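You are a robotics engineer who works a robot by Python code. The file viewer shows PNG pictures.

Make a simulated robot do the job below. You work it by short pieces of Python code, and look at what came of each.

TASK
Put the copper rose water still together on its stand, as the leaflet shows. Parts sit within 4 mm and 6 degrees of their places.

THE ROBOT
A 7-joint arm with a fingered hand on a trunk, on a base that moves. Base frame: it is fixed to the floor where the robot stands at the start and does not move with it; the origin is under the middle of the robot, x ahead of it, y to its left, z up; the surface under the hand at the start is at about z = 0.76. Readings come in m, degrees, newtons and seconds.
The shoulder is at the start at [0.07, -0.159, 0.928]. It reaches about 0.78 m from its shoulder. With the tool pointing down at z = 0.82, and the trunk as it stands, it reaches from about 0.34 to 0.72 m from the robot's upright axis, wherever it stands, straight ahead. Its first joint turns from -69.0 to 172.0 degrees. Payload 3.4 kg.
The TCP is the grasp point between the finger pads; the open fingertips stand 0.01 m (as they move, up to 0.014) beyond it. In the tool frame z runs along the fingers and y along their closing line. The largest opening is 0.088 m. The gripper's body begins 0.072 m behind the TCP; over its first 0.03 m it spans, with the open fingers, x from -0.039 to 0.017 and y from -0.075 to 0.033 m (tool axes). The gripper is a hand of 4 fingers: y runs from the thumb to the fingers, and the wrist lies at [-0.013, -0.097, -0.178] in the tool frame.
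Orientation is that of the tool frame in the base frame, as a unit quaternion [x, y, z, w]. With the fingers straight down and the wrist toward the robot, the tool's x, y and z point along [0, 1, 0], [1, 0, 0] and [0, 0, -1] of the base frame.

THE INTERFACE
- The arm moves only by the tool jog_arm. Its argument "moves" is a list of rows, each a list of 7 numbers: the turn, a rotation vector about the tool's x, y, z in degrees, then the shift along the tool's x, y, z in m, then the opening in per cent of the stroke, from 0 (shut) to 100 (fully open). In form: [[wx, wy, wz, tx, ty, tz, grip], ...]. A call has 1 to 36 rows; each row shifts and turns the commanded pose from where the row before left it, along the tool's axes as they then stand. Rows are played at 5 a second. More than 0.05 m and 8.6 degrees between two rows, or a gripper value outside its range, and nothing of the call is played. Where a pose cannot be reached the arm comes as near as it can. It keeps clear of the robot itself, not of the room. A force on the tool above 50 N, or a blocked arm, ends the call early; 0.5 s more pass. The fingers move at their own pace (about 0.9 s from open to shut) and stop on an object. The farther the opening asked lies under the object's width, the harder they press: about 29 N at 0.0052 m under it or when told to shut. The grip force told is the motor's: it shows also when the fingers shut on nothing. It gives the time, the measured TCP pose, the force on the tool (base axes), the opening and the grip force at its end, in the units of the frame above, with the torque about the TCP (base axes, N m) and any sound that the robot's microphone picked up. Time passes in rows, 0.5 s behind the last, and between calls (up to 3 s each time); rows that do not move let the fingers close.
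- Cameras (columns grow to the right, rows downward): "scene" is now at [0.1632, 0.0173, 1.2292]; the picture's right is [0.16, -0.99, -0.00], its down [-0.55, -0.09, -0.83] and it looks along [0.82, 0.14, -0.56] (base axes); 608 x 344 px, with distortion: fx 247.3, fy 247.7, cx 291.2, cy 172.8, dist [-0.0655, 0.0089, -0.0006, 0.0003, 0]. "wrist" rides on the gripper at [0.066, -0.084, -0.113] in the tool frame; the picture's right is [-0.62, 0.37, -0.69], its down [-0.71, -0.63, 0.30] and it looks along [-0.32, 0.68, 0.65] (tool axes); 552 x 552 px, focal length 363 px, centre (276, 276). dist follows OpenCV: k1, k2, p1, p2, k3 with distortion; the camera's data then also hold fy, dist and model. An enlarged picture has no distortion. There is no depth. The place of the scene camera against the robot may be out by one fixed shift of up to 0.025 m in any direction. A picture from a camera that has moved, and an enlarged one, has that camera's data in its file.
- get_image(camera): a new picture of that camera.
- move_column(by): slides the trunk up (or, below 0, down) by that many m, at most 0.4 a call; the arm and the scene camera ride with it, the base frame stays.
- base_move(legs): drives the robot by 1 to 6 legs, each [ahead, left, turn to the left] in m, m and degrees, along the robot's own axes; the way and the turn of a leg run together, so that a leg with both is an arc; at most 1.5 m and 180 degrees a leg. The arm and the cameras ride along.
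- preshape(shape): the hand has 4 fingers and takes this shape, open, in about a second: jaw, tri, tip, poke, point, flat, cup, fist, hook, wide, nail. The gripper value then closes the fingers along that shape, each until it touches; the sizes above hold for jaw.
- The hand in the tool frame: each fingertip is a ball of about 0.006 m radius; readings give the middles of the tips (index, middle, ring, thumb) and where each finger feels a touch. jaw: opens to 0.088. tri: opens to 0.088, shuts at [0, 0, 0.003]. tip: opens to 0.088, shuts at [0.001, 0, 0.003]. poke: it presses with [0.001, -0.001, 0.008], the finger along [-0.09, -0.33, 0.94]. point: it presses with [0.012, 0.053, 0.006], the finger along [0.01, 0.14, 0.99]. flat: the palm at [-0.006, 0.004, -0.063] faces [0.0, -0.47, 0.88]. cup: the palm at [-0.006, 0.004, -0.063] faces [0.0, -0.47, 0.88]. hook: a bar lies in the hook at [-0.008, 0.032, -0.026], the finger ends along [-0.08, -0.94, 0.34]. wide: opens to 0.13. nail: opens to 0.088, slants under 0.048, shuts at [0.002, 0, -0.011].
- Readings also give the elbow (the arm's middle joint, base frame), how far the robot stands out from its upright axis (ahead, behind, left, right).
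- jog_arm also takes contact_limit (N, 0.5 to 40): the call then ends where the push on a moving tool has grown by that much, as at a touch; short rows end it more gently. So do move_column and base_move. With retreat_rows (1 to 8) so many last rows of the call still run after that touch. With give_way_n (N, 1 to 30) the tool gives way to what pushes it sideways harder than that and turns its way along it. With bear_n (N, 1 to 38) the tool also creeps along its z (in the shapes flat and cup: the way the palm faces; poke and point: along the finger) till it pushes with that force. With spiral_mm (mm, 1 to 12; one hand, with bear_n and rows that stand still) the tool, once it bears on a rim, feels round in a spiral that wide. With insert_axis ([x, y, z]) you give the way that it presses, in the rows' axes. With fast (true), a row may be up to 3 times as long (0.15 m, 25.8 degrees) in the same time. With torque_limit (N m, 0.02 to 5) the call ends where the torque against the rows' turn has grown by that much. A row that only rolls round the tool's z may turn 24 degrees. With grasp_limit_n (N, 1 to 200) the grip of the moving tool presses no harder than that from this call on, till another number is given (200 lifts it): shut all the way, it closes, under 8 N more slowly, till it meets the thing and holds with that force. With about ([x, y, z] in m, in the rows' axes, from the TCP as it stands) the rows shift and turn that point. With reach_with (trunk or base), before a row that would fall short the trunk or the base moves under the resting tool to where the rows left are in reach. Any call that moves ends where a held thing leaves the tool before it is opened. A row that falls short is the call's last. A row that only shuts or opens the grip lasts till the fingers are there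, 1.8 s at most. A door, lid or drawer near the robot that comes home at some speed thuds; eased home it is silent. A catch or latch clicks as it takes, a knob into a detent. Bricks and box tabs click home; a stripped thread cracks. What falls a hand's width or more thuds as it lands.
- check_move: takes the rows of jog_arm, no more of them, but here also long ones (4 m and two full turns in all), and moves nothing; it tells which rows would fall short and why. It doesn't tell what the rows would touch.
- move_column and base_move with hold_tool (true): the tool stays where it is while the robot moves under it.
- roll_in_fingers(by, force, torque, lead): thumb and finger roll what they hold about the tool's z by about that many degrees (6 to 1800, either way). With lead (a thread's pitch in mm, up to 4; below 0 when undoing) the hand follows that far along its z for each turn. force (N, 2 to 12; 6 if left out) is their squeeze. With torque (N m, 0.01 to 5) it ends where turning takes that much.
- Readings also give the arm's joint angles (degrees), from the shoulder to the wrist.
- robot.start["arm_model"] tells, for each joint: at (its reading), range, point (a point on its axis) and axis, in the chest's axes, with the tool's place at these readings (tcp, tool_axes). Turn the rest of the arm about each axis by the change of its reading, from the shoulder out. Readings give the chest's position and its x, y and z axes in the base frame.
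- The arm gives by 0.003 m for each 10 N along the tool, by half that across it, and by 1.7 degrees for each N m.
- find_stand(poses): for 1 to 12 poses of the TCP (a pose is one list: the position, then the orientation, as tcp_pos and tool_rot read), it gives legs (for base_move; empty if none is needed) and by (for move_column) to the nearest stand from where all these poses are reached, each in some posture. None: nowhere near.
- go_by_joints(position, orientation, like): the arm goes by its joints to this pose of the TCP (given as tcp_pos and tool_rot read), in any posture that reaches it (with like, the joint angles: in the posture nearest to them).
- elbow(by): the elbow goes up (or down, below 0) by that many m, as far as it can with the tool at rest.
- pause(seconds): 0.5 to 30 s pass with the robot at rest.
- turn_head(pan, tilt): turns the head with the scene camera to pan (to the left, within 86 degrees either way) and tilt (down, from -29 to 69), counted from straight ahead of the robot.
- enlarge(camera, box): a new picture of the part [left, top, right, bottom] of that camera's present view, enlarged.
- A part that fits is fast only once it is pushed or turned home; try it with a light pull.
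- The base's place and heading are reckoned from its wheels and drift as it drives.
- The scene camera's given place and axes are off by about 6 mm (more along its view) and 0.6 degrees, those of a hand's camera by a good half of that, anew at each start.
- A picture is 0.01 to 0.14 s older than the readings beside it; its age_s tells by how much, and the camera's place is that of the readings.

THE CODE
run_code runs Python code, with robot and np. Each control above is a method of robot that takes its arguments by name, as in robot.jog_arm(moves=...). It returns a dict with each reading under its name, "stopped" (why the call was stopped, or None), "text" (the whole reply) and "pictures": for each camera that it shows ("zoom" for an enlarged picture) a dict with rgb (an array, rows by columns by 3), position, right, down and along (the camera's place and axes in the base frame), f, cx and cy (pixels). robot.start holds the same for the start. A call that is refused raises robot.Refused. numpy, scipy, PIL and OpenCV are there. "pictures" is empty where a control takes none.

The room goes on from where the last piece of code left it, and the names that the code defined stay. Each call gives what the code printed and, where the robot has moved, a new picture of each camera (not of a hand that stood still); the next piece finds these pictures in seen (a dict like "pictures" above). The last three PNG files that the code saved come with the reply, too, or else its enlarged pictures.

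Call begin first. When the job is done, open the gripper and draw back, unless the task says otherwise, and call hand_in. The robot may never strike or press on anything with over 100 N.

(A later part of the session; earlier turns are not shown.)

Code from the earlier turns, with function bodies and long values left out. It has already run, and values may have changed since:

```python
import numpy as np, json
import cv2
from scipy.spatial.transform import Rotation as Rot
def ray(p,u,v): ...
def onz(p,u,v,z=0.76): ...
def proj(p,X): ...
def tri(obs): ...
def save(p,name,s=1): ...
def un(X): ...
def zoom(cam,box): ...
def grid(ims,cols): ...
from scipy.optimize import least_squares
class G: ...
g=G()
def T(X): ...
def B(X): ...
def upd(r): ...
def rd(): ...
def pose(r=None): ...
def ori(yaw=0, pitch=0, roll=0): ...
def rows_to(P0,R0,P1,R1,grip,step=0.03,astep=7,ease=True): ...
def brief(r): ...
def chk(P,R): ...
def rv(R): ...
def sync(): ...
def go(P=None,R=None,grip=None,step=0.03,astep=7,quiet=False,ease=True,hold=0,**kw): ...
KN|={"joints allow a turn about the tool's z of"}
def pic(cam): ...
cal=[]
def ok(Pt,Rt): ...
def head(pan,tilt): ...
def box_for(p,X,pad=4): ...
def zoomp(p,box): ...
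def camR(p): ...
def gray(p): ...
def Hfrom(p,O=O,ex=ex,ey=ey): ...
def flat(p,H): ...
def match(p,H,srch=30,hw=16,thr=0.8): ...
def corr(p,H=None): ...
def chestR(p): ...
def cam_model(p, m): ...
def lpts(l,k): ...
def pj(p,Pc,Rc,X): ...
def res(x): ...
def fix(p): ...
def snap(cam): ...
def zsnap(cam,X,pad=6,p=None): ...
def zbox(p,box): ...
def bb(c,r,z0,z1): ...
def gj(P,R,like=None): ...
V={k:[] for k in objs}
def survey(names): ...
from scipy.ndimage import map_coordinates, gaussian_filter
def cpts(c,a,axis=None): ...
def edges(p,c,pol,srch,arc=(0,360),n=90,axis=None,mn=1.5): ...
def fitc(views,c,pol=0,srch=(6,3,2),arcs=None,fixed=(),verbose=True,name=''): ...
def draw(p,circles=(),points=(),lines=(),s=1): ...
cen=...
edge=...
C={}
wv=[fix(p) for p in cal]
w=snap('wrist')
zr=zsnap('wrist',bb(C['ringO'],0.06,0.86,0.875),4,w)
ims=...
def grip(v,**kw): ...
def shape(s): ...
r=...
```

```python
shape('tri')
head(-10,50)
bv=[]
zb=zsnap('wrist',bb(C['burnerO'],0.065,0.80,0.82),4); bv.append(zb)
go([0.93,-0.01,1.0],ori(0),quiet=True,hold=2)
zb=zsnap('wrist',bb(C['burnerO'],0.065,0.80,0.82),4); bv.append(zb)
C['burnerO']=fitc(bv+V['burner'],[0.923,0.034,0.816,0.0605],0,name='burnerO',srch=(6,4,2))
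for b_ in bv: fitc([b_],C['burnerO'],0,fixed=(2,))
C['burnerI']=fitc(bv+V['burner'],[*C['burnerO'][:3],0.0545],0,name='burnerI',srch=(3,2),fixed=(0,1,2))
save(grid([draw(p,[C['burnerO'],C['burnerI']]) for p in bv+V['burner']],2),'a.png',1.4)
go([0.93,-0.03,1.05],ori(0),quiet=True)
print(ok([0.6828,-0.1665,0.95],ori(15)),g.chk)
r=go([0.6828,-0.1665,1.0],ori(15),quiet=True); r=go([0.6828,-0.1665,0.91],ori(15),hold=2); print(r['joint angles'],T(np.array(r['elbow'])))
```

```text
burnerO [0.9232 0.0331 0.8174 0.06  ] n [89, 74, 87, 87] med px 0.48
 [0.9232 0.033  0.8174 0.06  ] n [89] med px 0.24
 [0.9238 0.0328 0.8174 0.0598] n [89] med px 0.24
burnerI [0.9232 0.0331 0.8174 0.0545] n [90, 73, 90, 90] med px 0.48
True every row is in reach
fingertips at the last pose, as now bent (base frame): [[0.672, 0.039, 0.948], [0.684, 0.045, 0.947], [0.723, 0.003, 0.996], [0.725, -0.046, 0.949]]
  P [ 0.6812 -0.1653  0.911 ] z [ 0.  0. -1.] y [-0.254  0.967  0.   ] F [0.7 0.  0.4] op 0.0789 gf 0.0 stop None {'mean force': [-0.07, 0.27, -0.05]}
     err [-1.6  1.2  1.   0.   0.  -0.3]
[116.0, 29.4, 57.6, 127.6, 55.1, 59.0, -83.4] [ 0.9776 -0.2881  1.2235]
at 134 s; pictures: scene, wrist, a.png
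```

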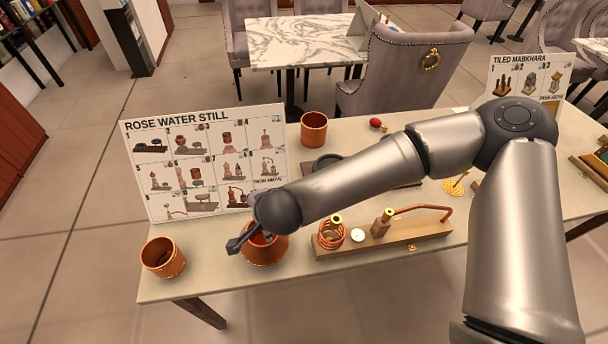

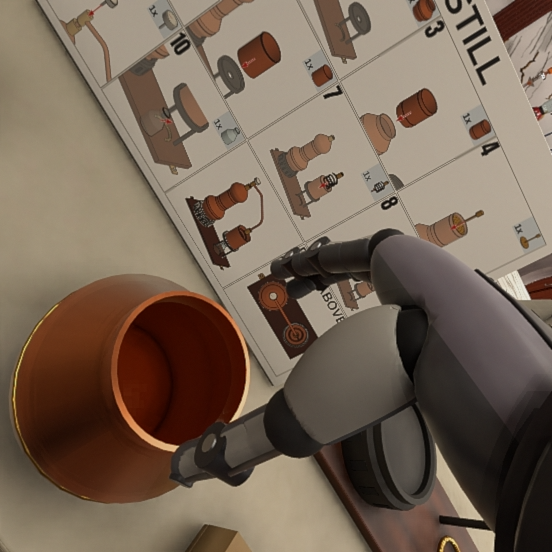

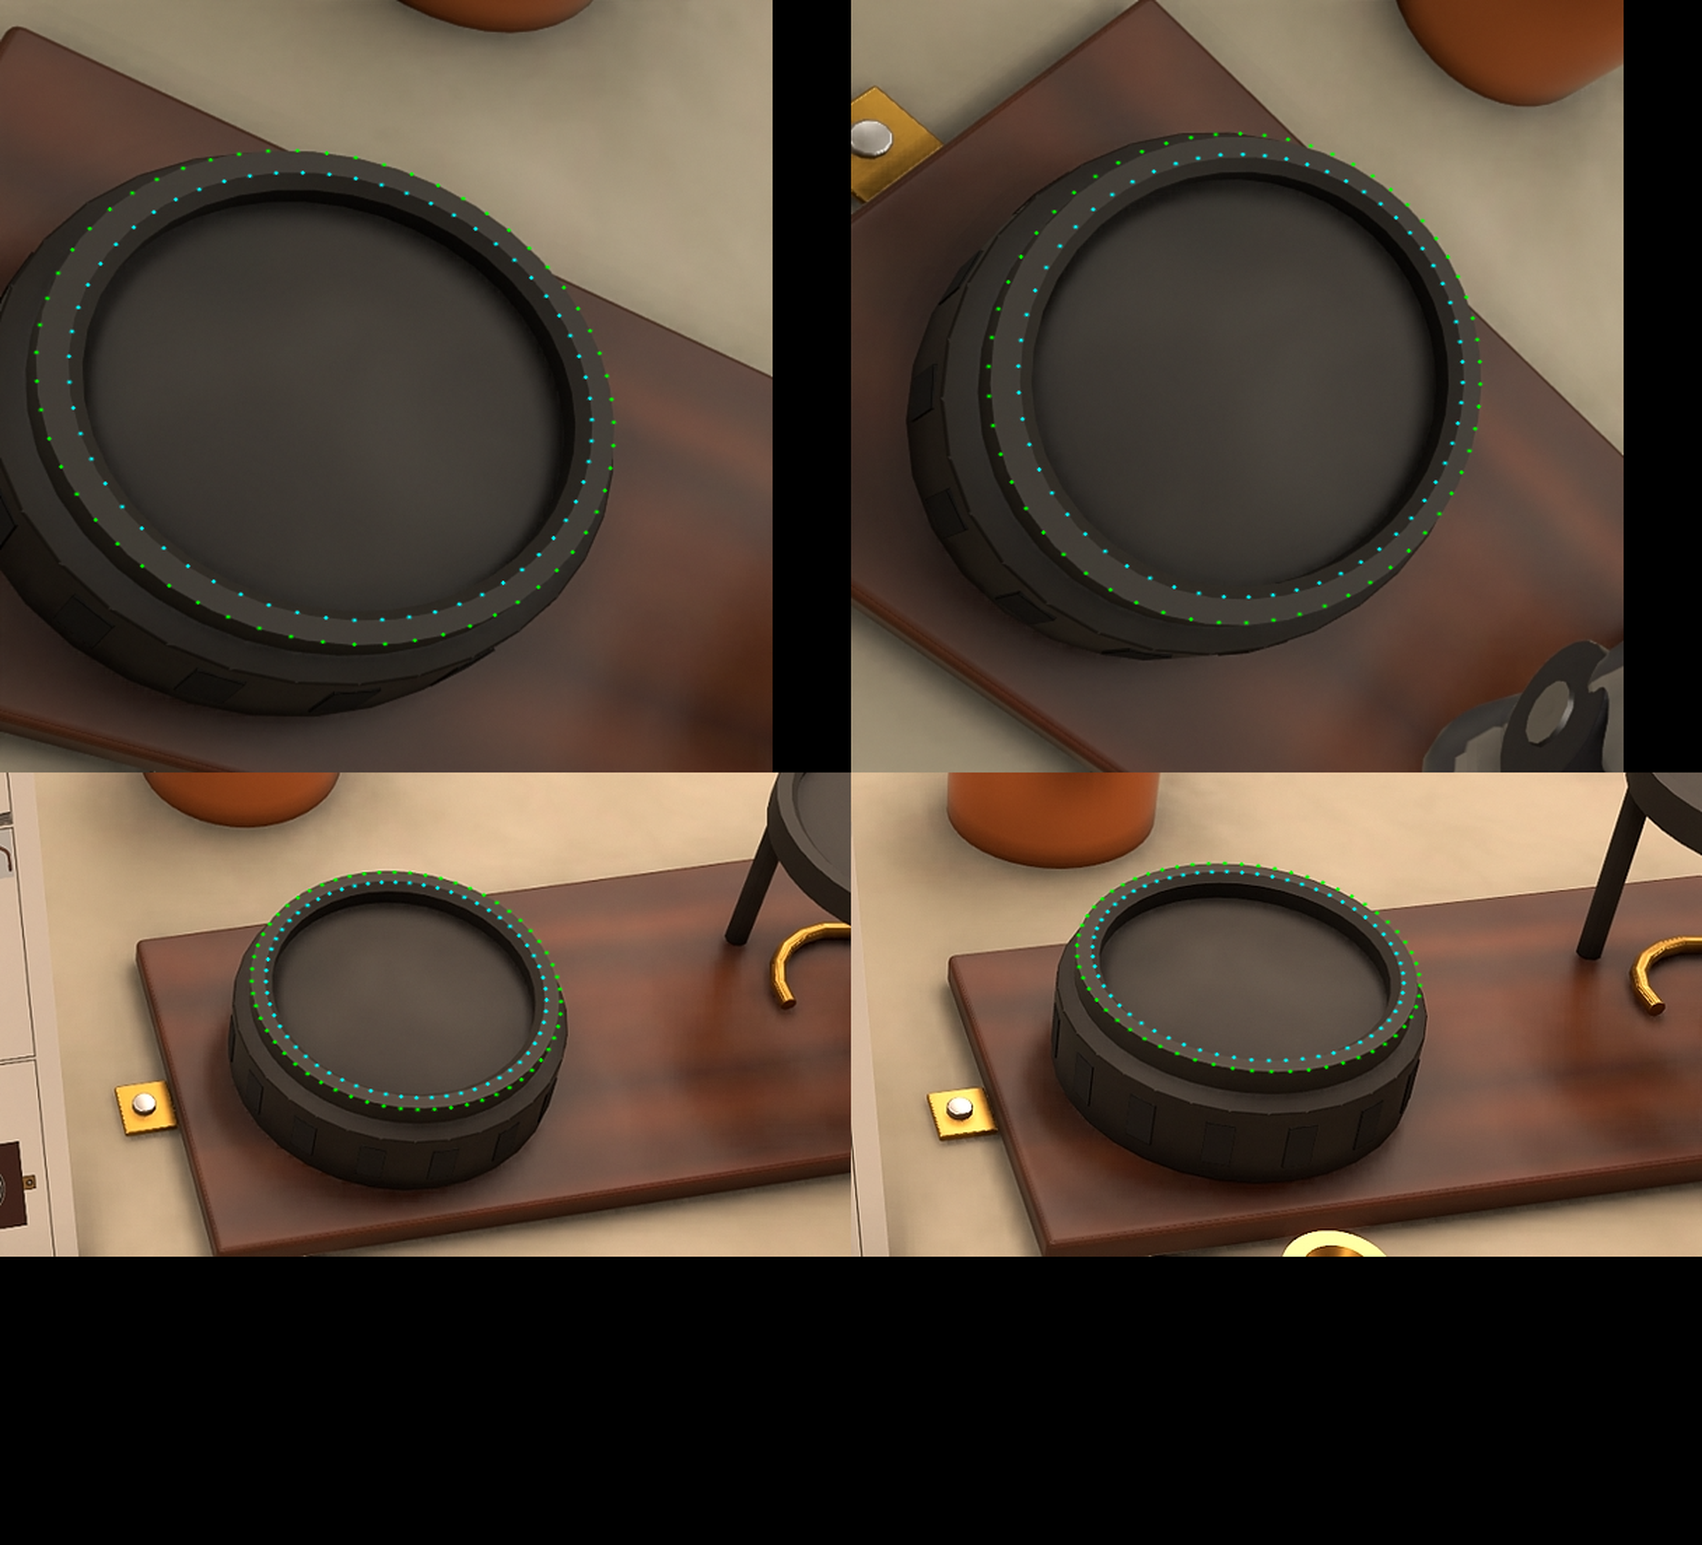

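```python
Ps=[];Rs=[]
for i,p in enumerate(cal):
    q=fix(p); P,R=pose(p['rd']); Ps.append(R.T@(q['P']-P)); Rs.append(R.T@q['Rm'])
CWt=np.mean(Ps,0); RWt=Rot.from_matrix(Rs).mean().as_matrix(); print(CWt,np.std(Ps,0))
def setcam(q,P,Rm):
    q['P']=P;q['Rm']=Rm;q['position']=P;q['right'],q['down'],q['along']=Rm.T; return q
def snapw():
    q=snap('wrist'); P,R=g.cmd; return setcam(q,P+R@CWt,R@RWt)
w=snapw(); c=fitc([w],C['pot'],1,name='pot cmd',fixed=(2,)); c2=fitc([w],[*C['pot'][:3],0.0375],1,name='pot cmd',fixed=(3,))
print(g.last['fingertips'],g.last['opening'])
P,R=g.cmd
z=zsnap('wrist',bb(c,0.07,0.76,0.86),2,w)
cs=[[c[0],c[1],0.859,0.0402],[c[0],c[1],0.847,0.0402],[c[0],c[1],0.80,0.066],[c[0],c[1],0.762,0.05]]
save(grid([draw(z,cs),draw(V['pot'][1],cs)],2),'a.png',1.5)
z=zsnap('wrist',P+np.array(g.last['fingertips'])[[0,1,3]]@R.T,30,w); save(draw(z,points=P+np.array(g.last['fingertips'])@R.T),'b.png',1.5)
```

```text
[ 0.0665 -0.0851 -0.1163] [0.0009 0.0006 0.001 ]
pot cmd [ 0.6841 -0.1669  0.8589  0.0377] n [83] med px 0.04
pot cmd [ 0.6839 -0.1674  0.8597  0.0375] n [83] med px 0.04
[[0.0066, 0.0492, 0.0032], [-0.0072, 0.0499, 0.003], [-0.0205, -0.0055, -0.0458], [-0.0003, -0.0504, 0.0006]] 0.0789
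at 137 s; pictures: a.png, b.png
```

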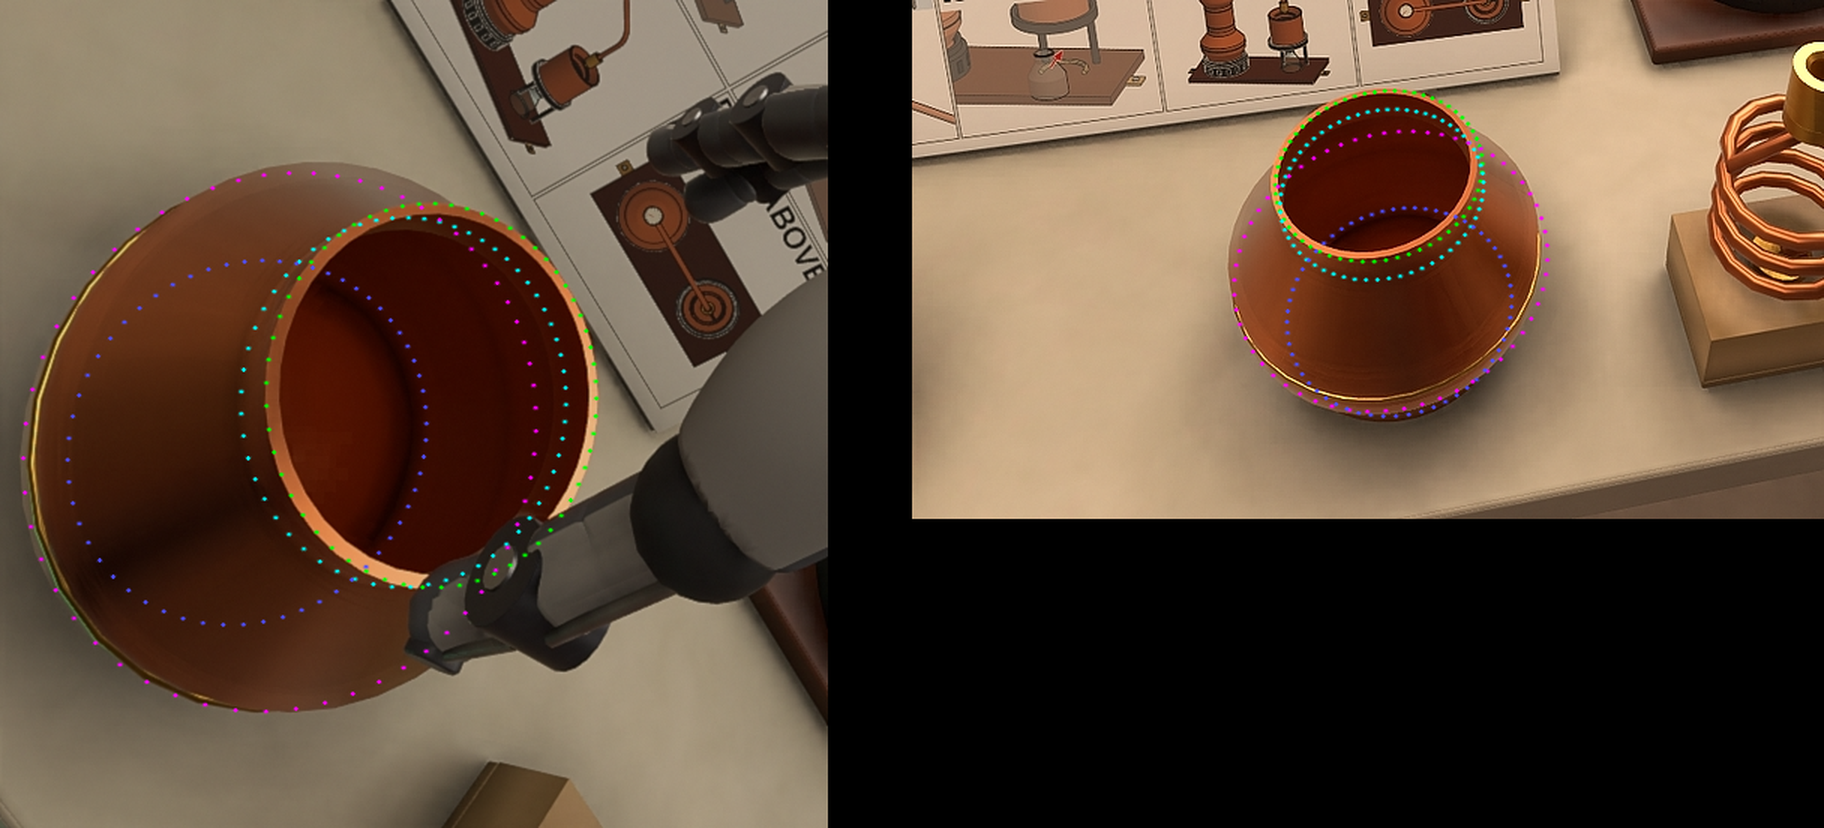

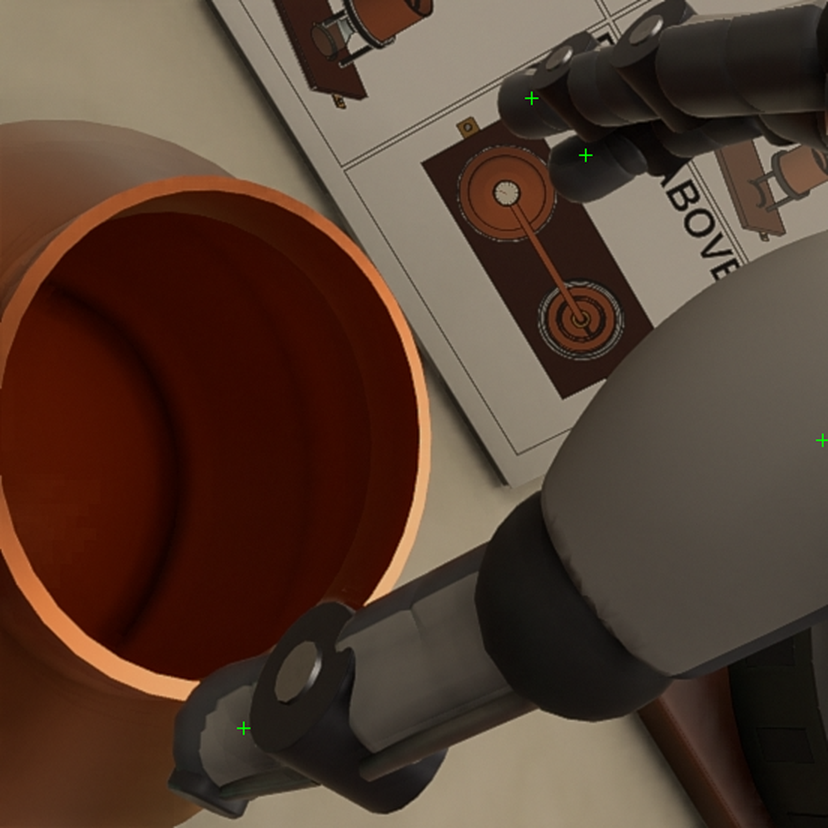

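```python
go([0.6838,-0.167,0.875],quiet=True)
r=go([0.6838,-0.167,0.853],step=0.005,contact_limit=4,hold=2)
if not r['stopped']:
    r=grip(0,grasp_limit_n=20); r=rd(); print(r['text'])
```

```text
P [ 0.6822 -0.1639  0.8538] z [ 0.  0. -1.] y [-0.254  0.967  0.   ] F [ 0.9 -0.3  0. ] op 0.0789 gf 0.0 stop None {'mean force': [-0.15, -0.02, 0.25]}
     err [-1.6  3.1  0.8  0.   0.  -0.3]
t: 144.2
tcp_pos: [0.7008, -0.0027, 0.854]
tool_rot: [-0.243, 0.97, 0.001, 0.0]
force: [0.7, -0.5, 1.6]
mean force: [0.42, -1.07, 1.62]
ft_torque: [0.02, 0.02, -0.03]
opening: 0.0704
grasp_force: 20.2
shape: tri
fingertips: [[0.0078, 0.0424, 0.0034], [-0.0077, 0.0444, 0.0027], [-0.0201, -0.0052, -0.0509], [0.0, -0.0412, 0.0025]]
touch: [[0.0077, 0.0398, 0.0016], [-0.0057, 0.0419, 0.006], -, [0.0001, -0.0381, -0.0019]]
joint angles: [107.4, 27.1, 53.7, 124.8, 43.3, 58.7, -77.7]
elbow: [1.0053, -0.0408, 1.1873]
trunk travel left (down, up): [-0.748, 0.092]
robot x, y, heading: [0.8196, -0.4127, 103.0]
stands out: [0.492, 0.241, 0.253, 0.338]
chest position: [0.8194, -0.4126, 1.1252]
chest axes: [[-0.2286, 0.9735, -0.0003], [-0.9735, -0.2286, 0.0009], [0.0008, 0.0005, 1.0]]
head pan, tilt: [-10.1, 50.1]
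at 144 s; pictures: scene, wrist
```

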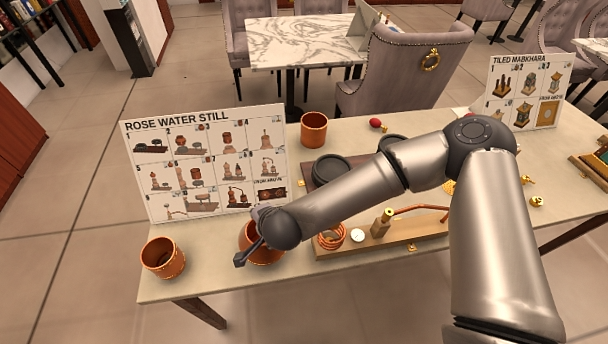

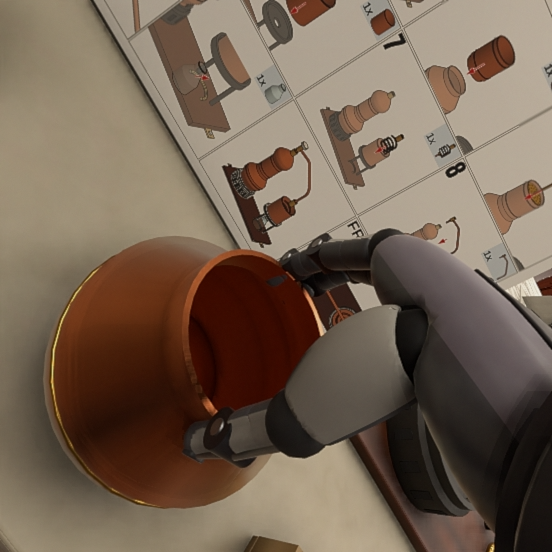

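```python
KN|={'mean force'}
def brief(r):
    P,R=pose(r)
    print('  P',P,'z',R[:,2].round(3),'F',(g.R@np.array(r.get('mean force',r['force']))).round(2),'Tq',(g.R@np.array(r['ft_torque'])).round(2),'op',r['opening'],'gf',r['grasp_force'],'stop',r['stopped'],{k:v for k,v in r.items() if k not in KN})
r=grip(0,grasp_limit_n=13); r=rd(); brief(r); print(r['fingertips'])
r=go([0.6838,-0.167,0.875],step=0.005,hold=4); print(r['fingertips'])
```

```text
P [ 0.6831 -0.1648  0.8545] z [-0.     0.004 -1.   ] F [ 0.04 -0.19  2.12] Tq [0.07 0.02 0.07] op 0.0698 gf 13.3 stop None {'touch': [[0.0075, 0.0405, 0.0017], [-0.006, 0.0409, 0.006], None, [0.0008, -0.0381, -0.0017]]}
[[0.0066, 0.0439, 0.003], [-0.0077, 0.0444, 0.0027], [-0.0218, -0.0042, -0.0549], [-0.0003, -0.041, 0.002]]
  P [ 0.6821 -0.1635  0.874 ] z [-0.002 -0.002 -1.   ] F [ 0.32 -0.01 -4.33] Tq [ 0.04 -0.01 -0.01] op 0.0699 gf 12.8 stop None {'touch': [[0.0077, 0.0398, 0.0002], [-0.0067, 0.0402, 0.0043], None, [0.0008, -0.0367, -0.0019]]}
     err [-1.7  3.5 -1.  -0.1  0.1 -0.2]
[[0.0066, 0.0439, 0.003], [-0.0079, 0.0433, 0.0031], [-0.0218, -0.0042, -0.0549], [-0.0003, -0.041, 0.002]]
at 148 s; pictures: scene, wrist
```

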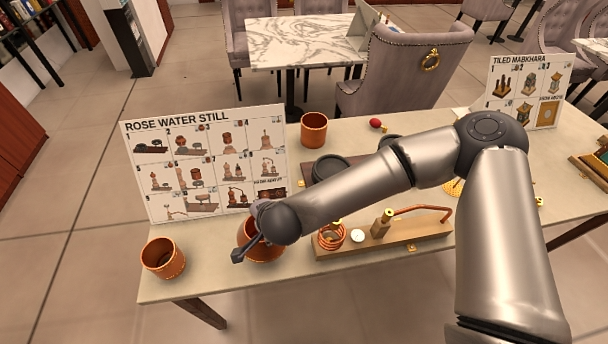

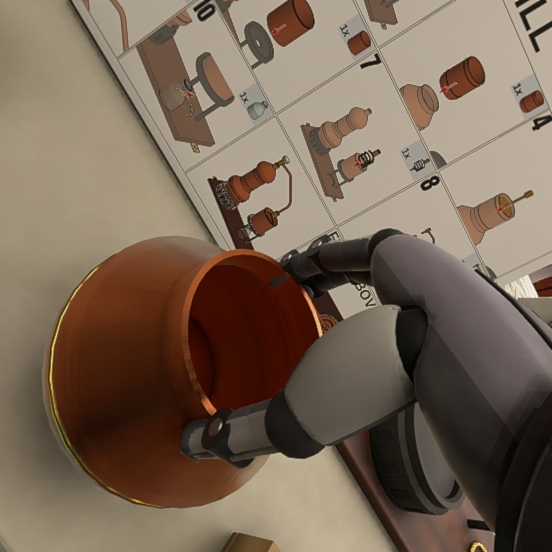

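```python
def refresh(n=2,rot=False):
    if not g.errs: return
    e=np.mean(g.errs[-n:],0); P,R=g.cmd
    g.cmd=(P+e[:3]/1000,Rot.from_rotvec(np.radians(e[3:])).as_matrix()@R if rot else R)
    g.errs=[x-np.r_[e[:3],e[3:]*rot] for x in g.errs[-n:]]
def axis_of(t): 
    a=np.array([t[0],t[1],1.]); return a/np.linalg.norm(a)
def circs(x,model): 
    ax=axis_of(x[3:5]); return [np.r_[x[:3]+ax*m[0],m[1],ax] for m in model]
def fito(views,x,model,srch=(6,3,2),arcs=None,tilt_sd=0.05,name='',fixed=(),scale=None):
    # model: (h, r, polarity); arcs[view][circle] = (a0,a1) or None to skip
    x=np.array(x,float); free=[i for i in range(5) if i not in fixed]
    for sr in srch:
        E=[]
        for i,p in enumerate(views):
            for j,(c,m) in enumerate(zip(circs(x,model),model)):
                arc=(0,360) if arcs is None else arcs[i][j]
                if arc is None: continue
                E.append((p,j)+edges(p,c,m[2],sr,arc,axis=c[4:],n=60))
        def f(y):
            xx=x.copy(); xx[free]=y; cs=circs(xx,model)
            return np.concatenate([((proj(p,cpts(cs[j],a,cs[j][4:]))-q)*nn).sum(1) for p,j,a,q,nn in E if len(a)]+[xx[3:5]/tilt_sd])
        s=least_squares(f,x[free],loss='cauchy',f_scale=0.8,x_scale=0.001); x[free]=s.x
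    print(name,x[:3],'tilt deg',np.degrees(x[3:5]).round(2),'n',[len(e[2]) for e in E],'med px',np.median(np.abs(s.fun)).round(2))
    return x
go([0.6838,-0.167,1.035],step=0.015,quiet=True)
r=go([0.9233,0.033,1.035],ori(0),step=0.015,astep=3,hold=2)
r=go([0.9233,0.033,0.94],ori(0),step=0.012,hold=2); print(r['fingertips'],r['joint angles'])
refresh()
s=snap('scene'); zs=zsnap('scene',bb((0.9233,0.033),0.07,0.79,0.96),2,s); w=snapw()
x=fito([zs,w],[*g.cmd[0][:2],g.cmd[0][2]+0.004,0,0],[(0,0.0375,1)],srch=(8,4,2),name='pot')
PM=[(0,0.0375),(-0.053,0.0655),(-0.097,0.05)]
save(grid([draw(zs,circs(x,PM)+[C['burnerI']]),draw(w,circs(x,PM))],2),'a.png',1.5)
```

```text
P [0.923  0.0348 1.0345] z [-0.002  0.002 -1.   ] F [ 0.25 -0.04 -4.31] Tq [ 0.   -0.04  0.  ] op 0.0693 gf 12.9 stop None {'touch': [[0.0078, 0.04, 0.0003], [-0.0062, 0.0403, 0.0037], None, [0.0, -0.037, -0.0018]]}
     err [-0.3  1.8 -0.5  0.1  0.1 -0.2]
  P [0.9238 0.0342 0.9395] z [-0.002  0.    -1.   ] F [-0.09  0.14 -4.25] Tq [ 0.01 -0.02 -0.01] op 0.0722 gf 13.3 stop None {'touch': [[0.0081, 0.0396, 0.0002], [-0.0056, 0.0384, 0.0037], None, [0.0013, -0.0385, -0.0033]]}
     err [ 0.5  1.2 -0.5  0.   0.1 -0.2]
[[0.0078, 0.0431, 0.0027], [-0.0072, 0.0431, 0.0038], [-0.0218, -0.0042, -0.0549], [0.0012, -0.0418, 0.0028]] [112.0, 47.3, 55.9, 83.7, 81.9, 44.3, -136.9]
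pot [0.9215 0.0339 0.9458] tilt deg [ 1.56 -1.19] n [31, 31] med px 0.56
at 159 s; pictures: scene, wrist, a.png
```

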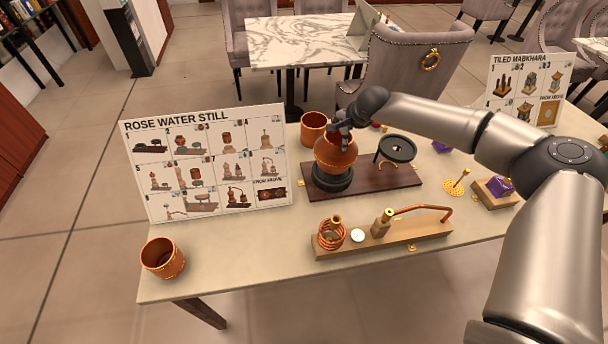

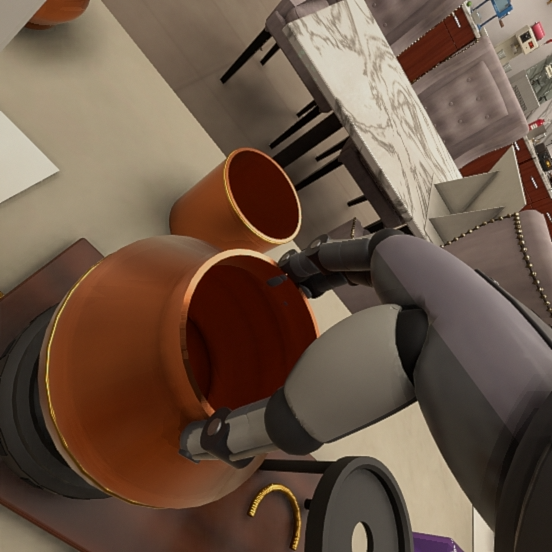

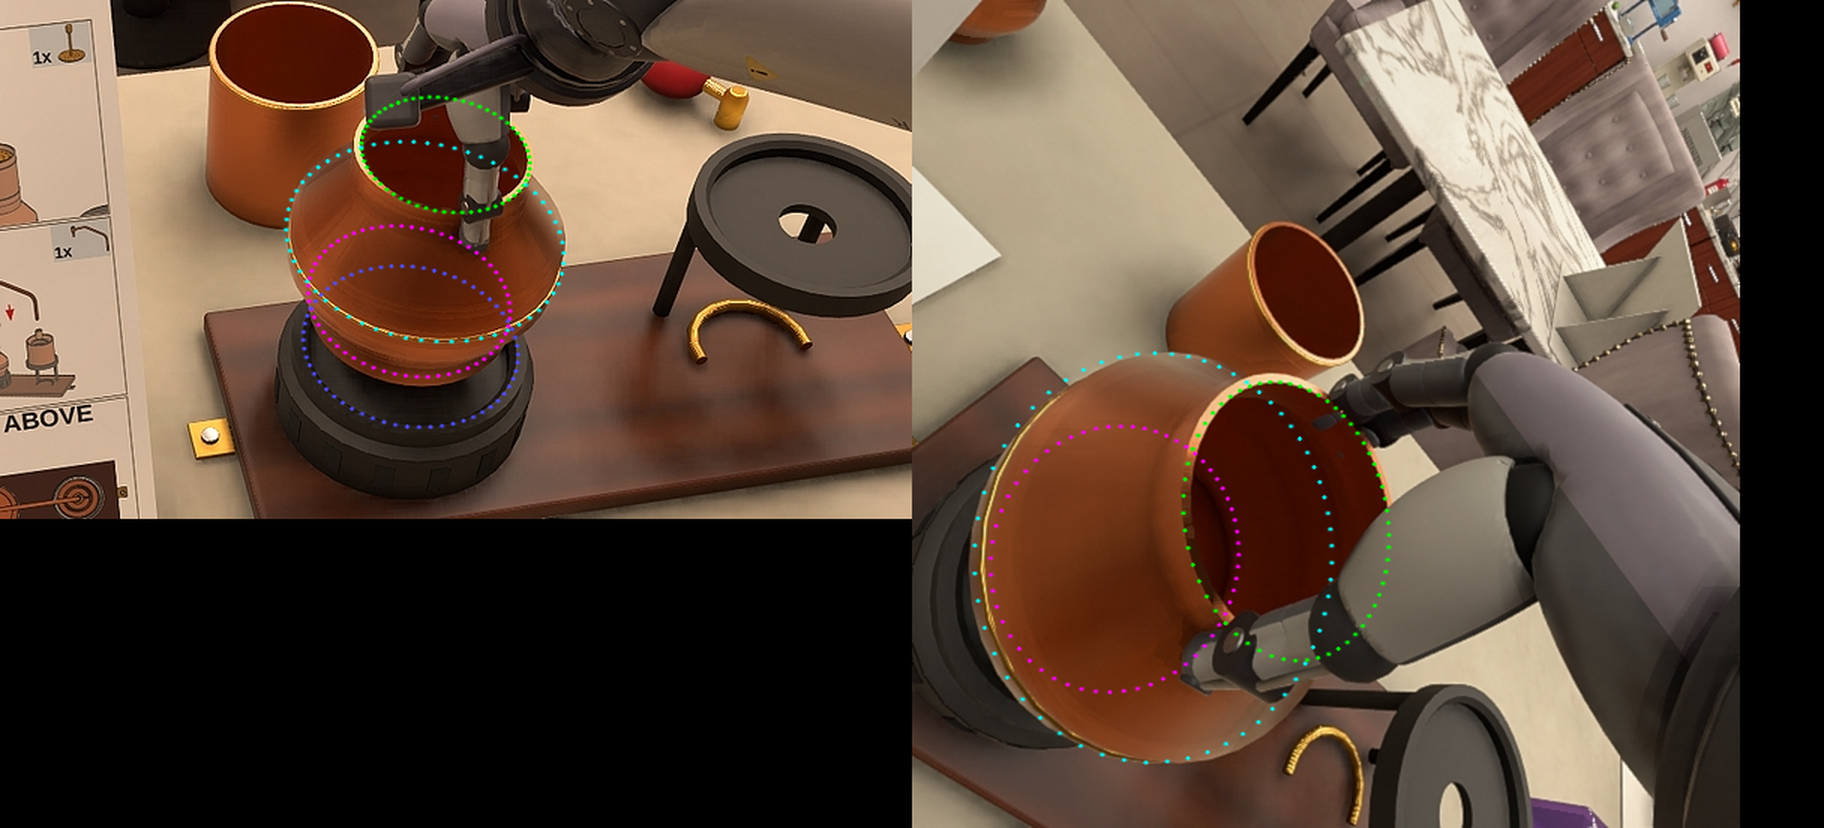

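```python
x=fito([zs,w],[*x[:3],0,0],[(0,0.0375,1)],srch=(4,2),name='pot',tilt_sd=0.002)
d=C['burnerO'][:2]-x[:2]; P=g.cmd[0].copy(); P[:2]+=d; print(d)
go([P[0],P[1],0.915],step=0.008,contact_limit=3,hold=2)
r=go([P[0],P[1],0.894],step=0.002,contact_limit=4.5,ease=False); r=rd(); brief(r)
zs=zsnap('scene',bb((0.9233,0.033),0.07,0.79,0.93),2); w=snapw()
x=fito([zs,w],[*g.cmd[0][:2],g.cmd[0][2]+0.005,0,0],[(0,0.0375,1)],srch=(6,4,2),name='pot',tilt_sd=0.002)
save(draw(zs,circs(x,PM[:1])),'a.png',1.5)
```

```text
pot [0.9209 0.0339 0.9463] tilt deg [ 0.   -0.01] n [41, 28] med px 0.58
[ 0.0022 -0.0008]
  P [0.9258 0.0343 0.9166] z [-0.002  0.    -1.   ] F [ 0.24 -0.29 -4.06] Tq [-0.02  0.   -0.03] op 0.0722 gf 13.4 stop None {'touch': [[0.0074, 0.0401, 0.0002], [-0.006, 0.0388, 0.0036], None, [0.001, -0.0383, -0.0023]]}
     err [ 0.2  0.5  1.6  0.   0.1 -0.2]
  resync; err [-1.2  0.4 11.3  0.2 -0.  -0.2]
  P [0.9244 0.0342 0.9053] z [ 0.     0.004 -1.   ] F [-0.34  0.29 -1.3 ] Tq [ 0.11 -0.01  0.  ] op 0.0705 gf 13.0 stop stopped in row 8: the force on the tool changed by as much as was asked; the commanded pose now lies on the row's line, as far along as the tool got {'touch': [[0.0079, 0.0396, 0.0003], [-0.006, 0.0402, 0.0055], None, [0.0004, -0.0372, -0.0025]], 'stopped in row 8': "the force on the tool changed by as much as was asked; the commanded pose now lies on the row's line, as far along as the tool got"}
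     err [-1.2  0.4 11.3  0.2 -0.  -0.2]
  P [0.9243 0.0343 0.9053] z [ 0.     0.004 -1.   ] F [ 0.25 -0.21 -1.58] Tq [ 0.1  -0.04 -0.01] op 0.0705 gf 12.8 stop None {'touch': [[0.0076, 0.0399, 0.0], [-0.0054, 0.0399, 0.0055], None, [0.0011, -0.0382, -0.0021]]}
pot [0.924  0.0362 0.9102] tilt deg [0.02 0.01] n [44, 34] med px 0.16
at 164 s; pictures: scene, wrist, a.png
```

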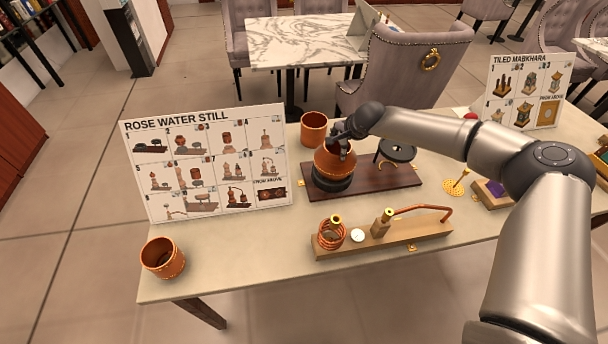

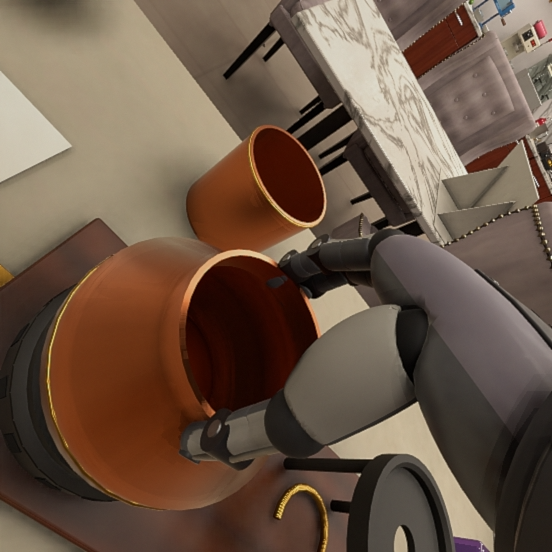

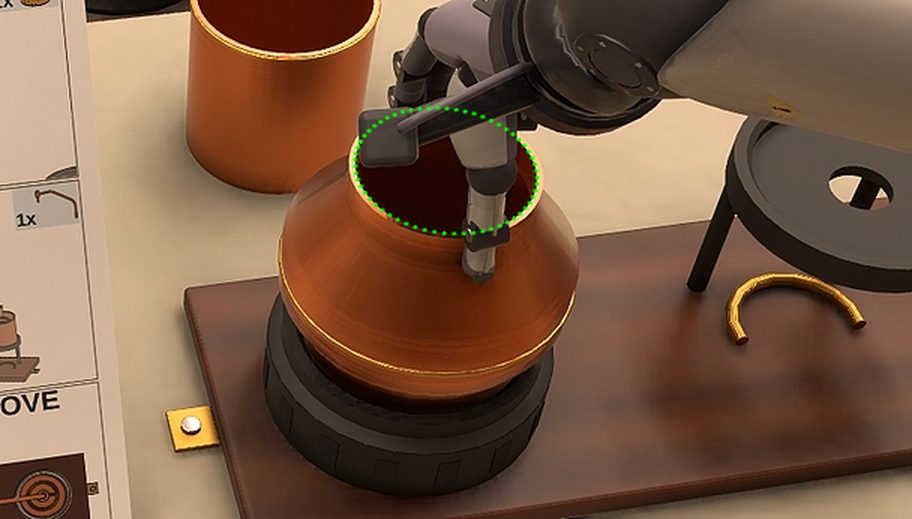

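```python
def go(P=None,R=None,grip=None,step=0.03,astep=7,quiet=False,ease=True,hold=0,**kw):
    P0,R0=g.cmd; P=P0 if P is None else np.array(P,float); R=R0 if R is None else R
    if grip is not None: g.grip=grip
    rows=rows_to(P0,R0,P,R,g.grip,step,astep,ease)+[[0,0,0,0,0,0,float(g.grip)]]*hold
    for i in range(0,len(rows),36):
        r=upd(robot.jog_arm(moves=rows[i:i+36],**kw))
        if r['stopped']: break
    Pm,Rm=pose(r)
    if r['stopped'] and "on the row's line" in r['stopped'] and np.linalg.norm(P-P0)>1e-4:
        t=np.clip((Pm-P0)@(P-P0)/((P-P0)@(P-P0)),0,1); P=P0+t*(P-P0); R=R0@Rot.from_rotvec(t*Rot.from_matrix(R0.T@R).as_rotvec()).as_matrix(); online=True
    else: online=False
    e=np.r_[(Pm-P)*1000,np.degrees(Rot.from_matrix(Rm@R.T).as_rotvec())]
    if (r['stopped'] and not online) or 'bear_n' in kw or 'give_way_n' in kw or np.linalg.norm(e[:3])>7 or np.linalg.norm(e[3:])>3:
        sync(); print('  resync; err',e.round(1)); 
        if not r['stopped'] and 'bear_n' not in kw and 'give_way_n' not in kw: print(r['text'])
    else: g.cmd=(P,R); g.errs.append(e)
    if not quiet or r['stopped']: brief(r); print('     err',e.round(1))
    return r
def brief(r):
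    P,R=pose(r); st=r['stopped']
    if st and 'changed by as much' in st: st=st[:18]+' contact'
    print('  P',P,'z',R[:,2].round(3),'F',(g.R@np.array(r.get('mean force',r['force']))).round(2),'Tq',(g.R@np.array(r['ft_torque'])).round(2),'op',r['opening'],'gf',r['grasp_force'],'stop',st,{k:v for k,v in r.items() if k not in KN and k!='touch' and not k.startswith('stopped')})
def rel(du=0,dn=0,dz=0,**kw): return go(g.cmd[0]+np.array([du,dn,dz]),**kw)
g.cmd=(np.array([0.9250,0.0338,0.9053]),ori(0))
rel(-0.0005,-0.0022,0.0005,hold=3)
r=rel(0,0,-0.009,step=0.001,contact_limit=5,ease=False); brief(rd())
zs=zsnap('scene',bb((0.9233,0.033),0.07,0.79,0.93),2); w=snapw()
x=fito([zs,w],[*g.cmd[0][:2],g.cmd[0][2]+0.005,0,0],[(0,0.0375,1)],srch=(6,4,2),name='pot',tilt_sd=0.002)
```

```text
P [0.9251 0.0319 0.905 ] z [-0.002  0.    -1.   ] F [-0.18  0.27 -3.46] Tq [-0.01 -0.03 -0.02] op 0.0693 gf 13.2 stop None {}
     err [ 0.6  0.3 -0.8  0.   0.1 -0.2]
  P [0.924  0.0302 0.9043] z [-0.002  0.002 -1.   ] F [ 0.23 -0.77 -0.8 ] Tq [ 0.06  0.01 -0.02] op 0.0692 gf 12.9 stop stopped in row 6:  contact {}
     err [-0.5 -1.4  0.   0.1  0.1 -0.2]
  P [0.9238 0.0303 0.9046] z [-0.002  0.002 -1.   ] F [ 0.12 -0.48 -1.48] Tq [ 0.1  -0.   -0.01] op 0.0713 gf 12.6 stop None {}
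pot [0.9241 0.0335 0.9093] tilt deg [0.   0.01] n [41, 36] med px 0.24
at 167 s; pictures: scene, wrist, 231_zoom.png
```

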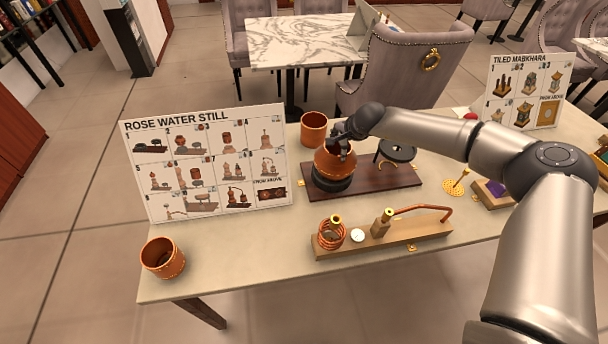

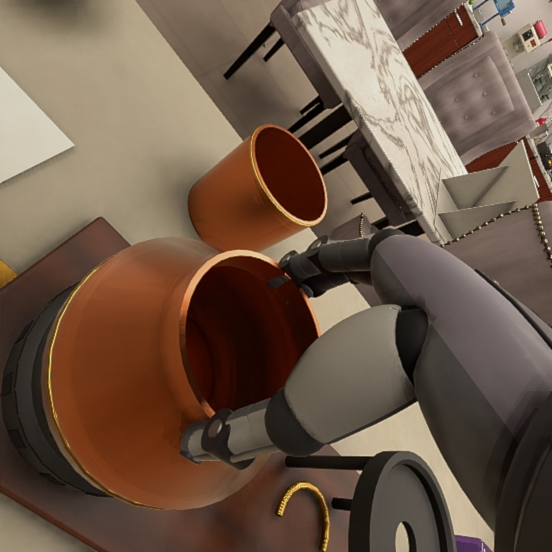

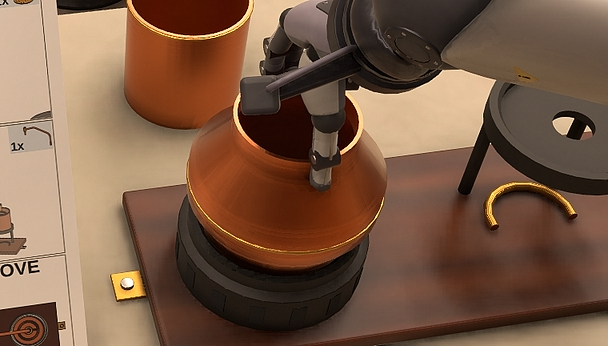

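```python
r=grip(100); brief(rd()); print(r['fingertips'])
rel(0,0,0.025,step=0.005,contact_limit=4)
r=rel(0,0,0.04,hold=2); refresh()
w=snapw(); zw=zsnap('wrist',bb((0.9233,0.033),0.045,0.90,0.91),4,w)
go([0.85,-0.05,1.06],ori(5),quiet=True)
print(ok([0.62,-0.13,1.03],ori(20)),ok([0.434,-0.173,0.93],ori(35)),g.chk)
go([0.62,-0.13,1.03],ori(25),quiet=True)
r=go([0.434,-0.173,0.98],ori(40),quiet=True)
r=go([0.434,-0.173,0.90],ori(40),hold=2); print(r['joint angles'],T(np.array(r['elbow']))); refresh()
zs=zsnap('scene',bb((0.9233,0.033),0.07,0.79,0.93),2)
x=fito([zw],[0.9235,0.033,0.9085,0,0],[(0,0.0375,1)],name='pot w',tilt_sd=0.05)
x=fito([zs,zw],[0.9235,0.033,0.9085,0,0],[(0,0.0375,1)],name='pot',tilt_sd=0.05); POT=x
w=snapw(); c=fitc([w],C['col'],1,name='col',fixed=(3,)); c=fitc([w],C['col'],1,name='col',fixed=(2,))
save(grid([draw(zs,circs(x,PM[:1])),draw(zw,circs(x,PM[:1])),draw(w,[c])],3),'a.png')
```

```text
P [0.9255 0.0319 0.9045] z [-0.002  0.002 -1.   ] F [ 0.29  0.3  -0.02] Tq [ 0.02  0.01 -0.02] op 0.08 gf 0.1 stop None {}
[[0.0068, 0.0491, 0.0015], [-0.0083, 0.0497, 0.0021], [-0.0212, -0.0061, -0.0473], [-0.0006, -0.0503, 0.0011]]
  P [0.9231 0.0317 0.9287] z [-0.002  0.002 -1.   ] F [ 0.51 -0.43  0.7 ] Tq [ 0.04 -0.01  0.04] op 0.08 gf 0.1 stop None {}
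     err [-1.4  0.1 -0.6  0.1  0.1 -0.2]
  P [0.9249 0.0302 0.969 ] z [-0.002  0.002 -1.   ] F [-0.01 -0.33  0.16] Tq [ 0.01 -0.02 -0.01] op 0.08 gf 0.1 stop None {}
     err [ 0.4 -1.4 -0.3  0.1  0.1 -0.2]
True True every row is in reach
fingertips at the last pose, as now bent (base frame): [[0.421, -0.039, 0.928], [0.43, -0.027, 0.927], [0.481, -0.055, 0.977], [0.5, -0.1, 0.929]]
  P [ 0.4363 -0.1705  0.9002] z [ 0.001 -0.004 -1.   ] F [-0.05 -0.06  0.32] Tq [ 0.03 -0.01  0.01] op 0.08 gf 0.0 stop None {}
     err [ 2.3  2.5  0.2 -0.2 -0.1 -0.2]
[108.8, -13.0, 64.7, 86.3, 72.4, 45.0, -105.9] [ 0.7695 -0.266   1.1987]
pot w [0.9228 0.0313 0.9112] tilt deg [-0.06  0.3 ] n [57] med px 0.05
pot [0.9228 0.0313 0.9112] tilt deg [-0.06  0.29] n [6, 57] med px 0.1
col [ 0.434  -0.1731  0.8489  0.0375] n [88] med px 0.03
col [ 0.434  -0.172   0.8472  0.0379] n [88] med px 0.03
at 188 s; pictures: scene, wrist, a.png
```

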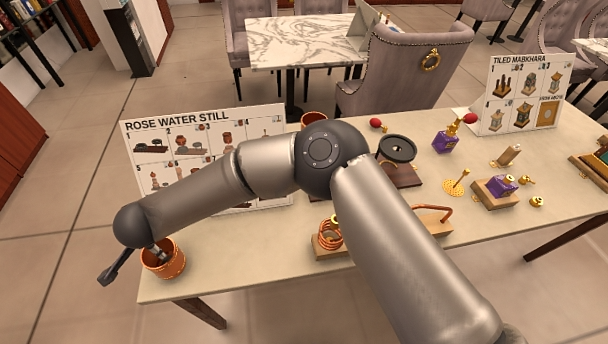

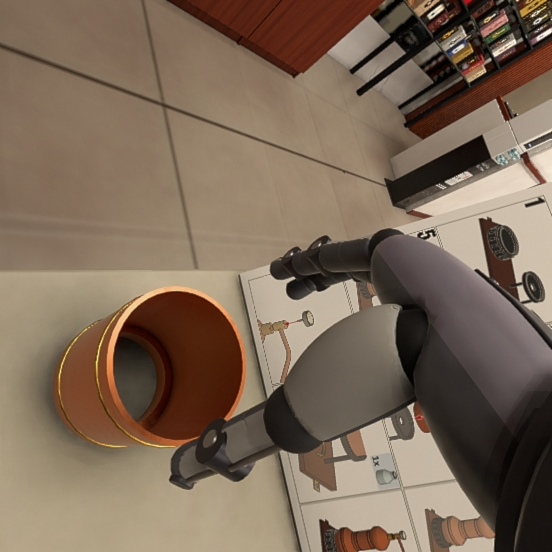

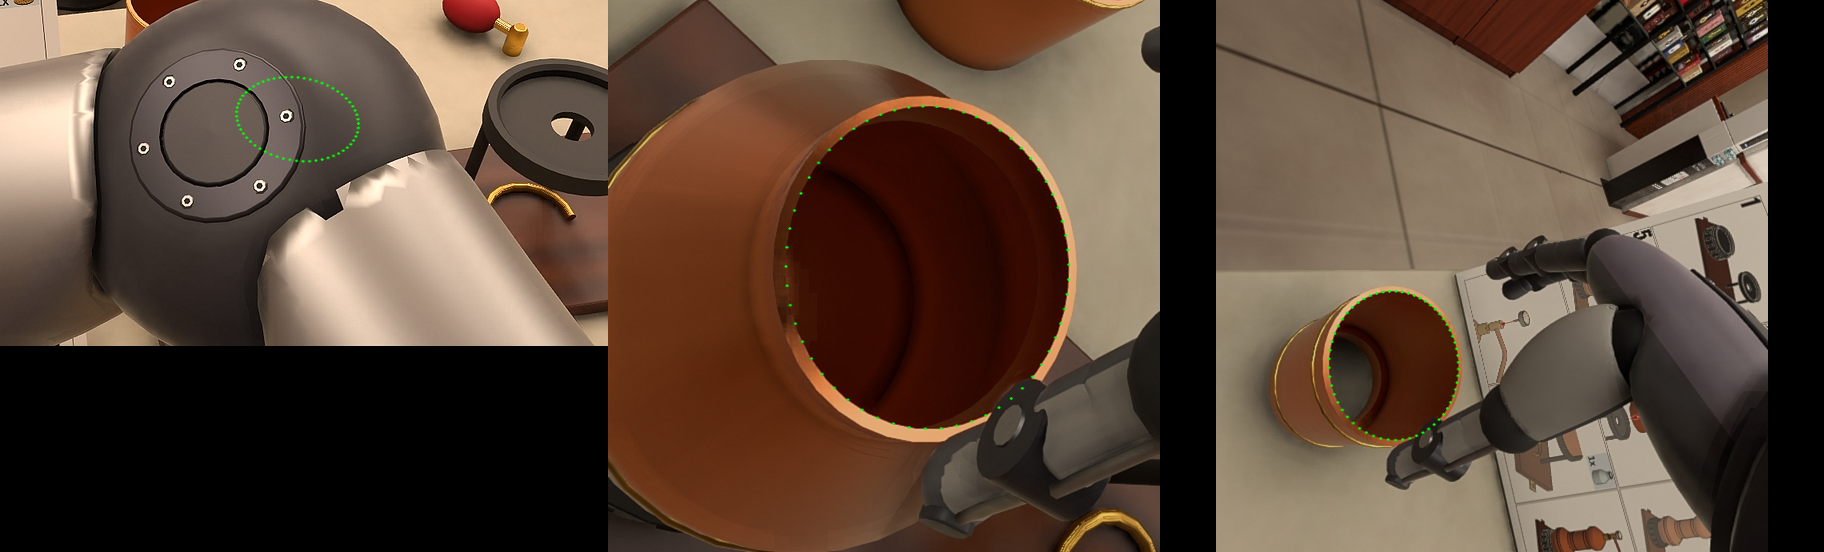

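```python
go([0.434,-0.1728,0.865],quiet=True)
r=go([0.434,-0.1728,0.838],step=0.005,contact_limit=3,hold=2)
if not r['stopped']:
    r=grip(0,grasp_limit_n=13); r=rd(); brief(r); print(r['fingertips'],r.get('touch'))
    w0=snapw()
    r=rel(0,0,0.02,step=0.005,hold=4); print(r['fingertips'])
    w=snapw(); save(grid([w0['rgb'],w['rgb']],2),'a.png',1.5)
```

```text
P [ 0.4326 -0.1702  0.8385] z [ 0.001 -0.004 -1.   ] F [ 0.21 -0.44  0.69] Tq [-0.01 -0.01 -0.01] op 0.0795 gf 0.1 stop None {}
     err [-1.4  2.6  0.5 -0.2 -0.1 -0.2]
  P [ 0.4327 -0.1704  0.8388] z [ 0.001 -0.004 -1.   ] F [-0.03 -0.91  1.17] Tq [-0.02  0.   -0.01] op 0.0718 gf 12.4 stop None {}
[[0.0084, 0.0433, 0.0024], [-0.0081, 0.0419, 0.0028], [-0.0215, -0.0057, -0.0507], [-0.0005, -0.0431, 0.002]] [[0.0069, 0.0399, -0.0128], [-0.0084, 0.0376, 0.003], None, [-0.0002, -0.0391, -0.0062]]
  P [ 0.4337 -0.171   0.8598] z [ 0.001 -0.004 -1.   ] F [ 0.05  0.07 -1.62] Tq [ 0.01 -0.05  0.  ] op 0.0716 gf 13.2 stop None {}
     err [-0.3  1.8  1.8 -0.2 -0.1 -0.2]
[[0.0084, 0.0433, 0.0024], [-0.0081, 0.0419, 0.0028], [-0.0208, -0.0042, -0.0548], [-0.0005, -0.0431, 0.002]]
at 198 s; pictures: scene, wrist, a.png
```

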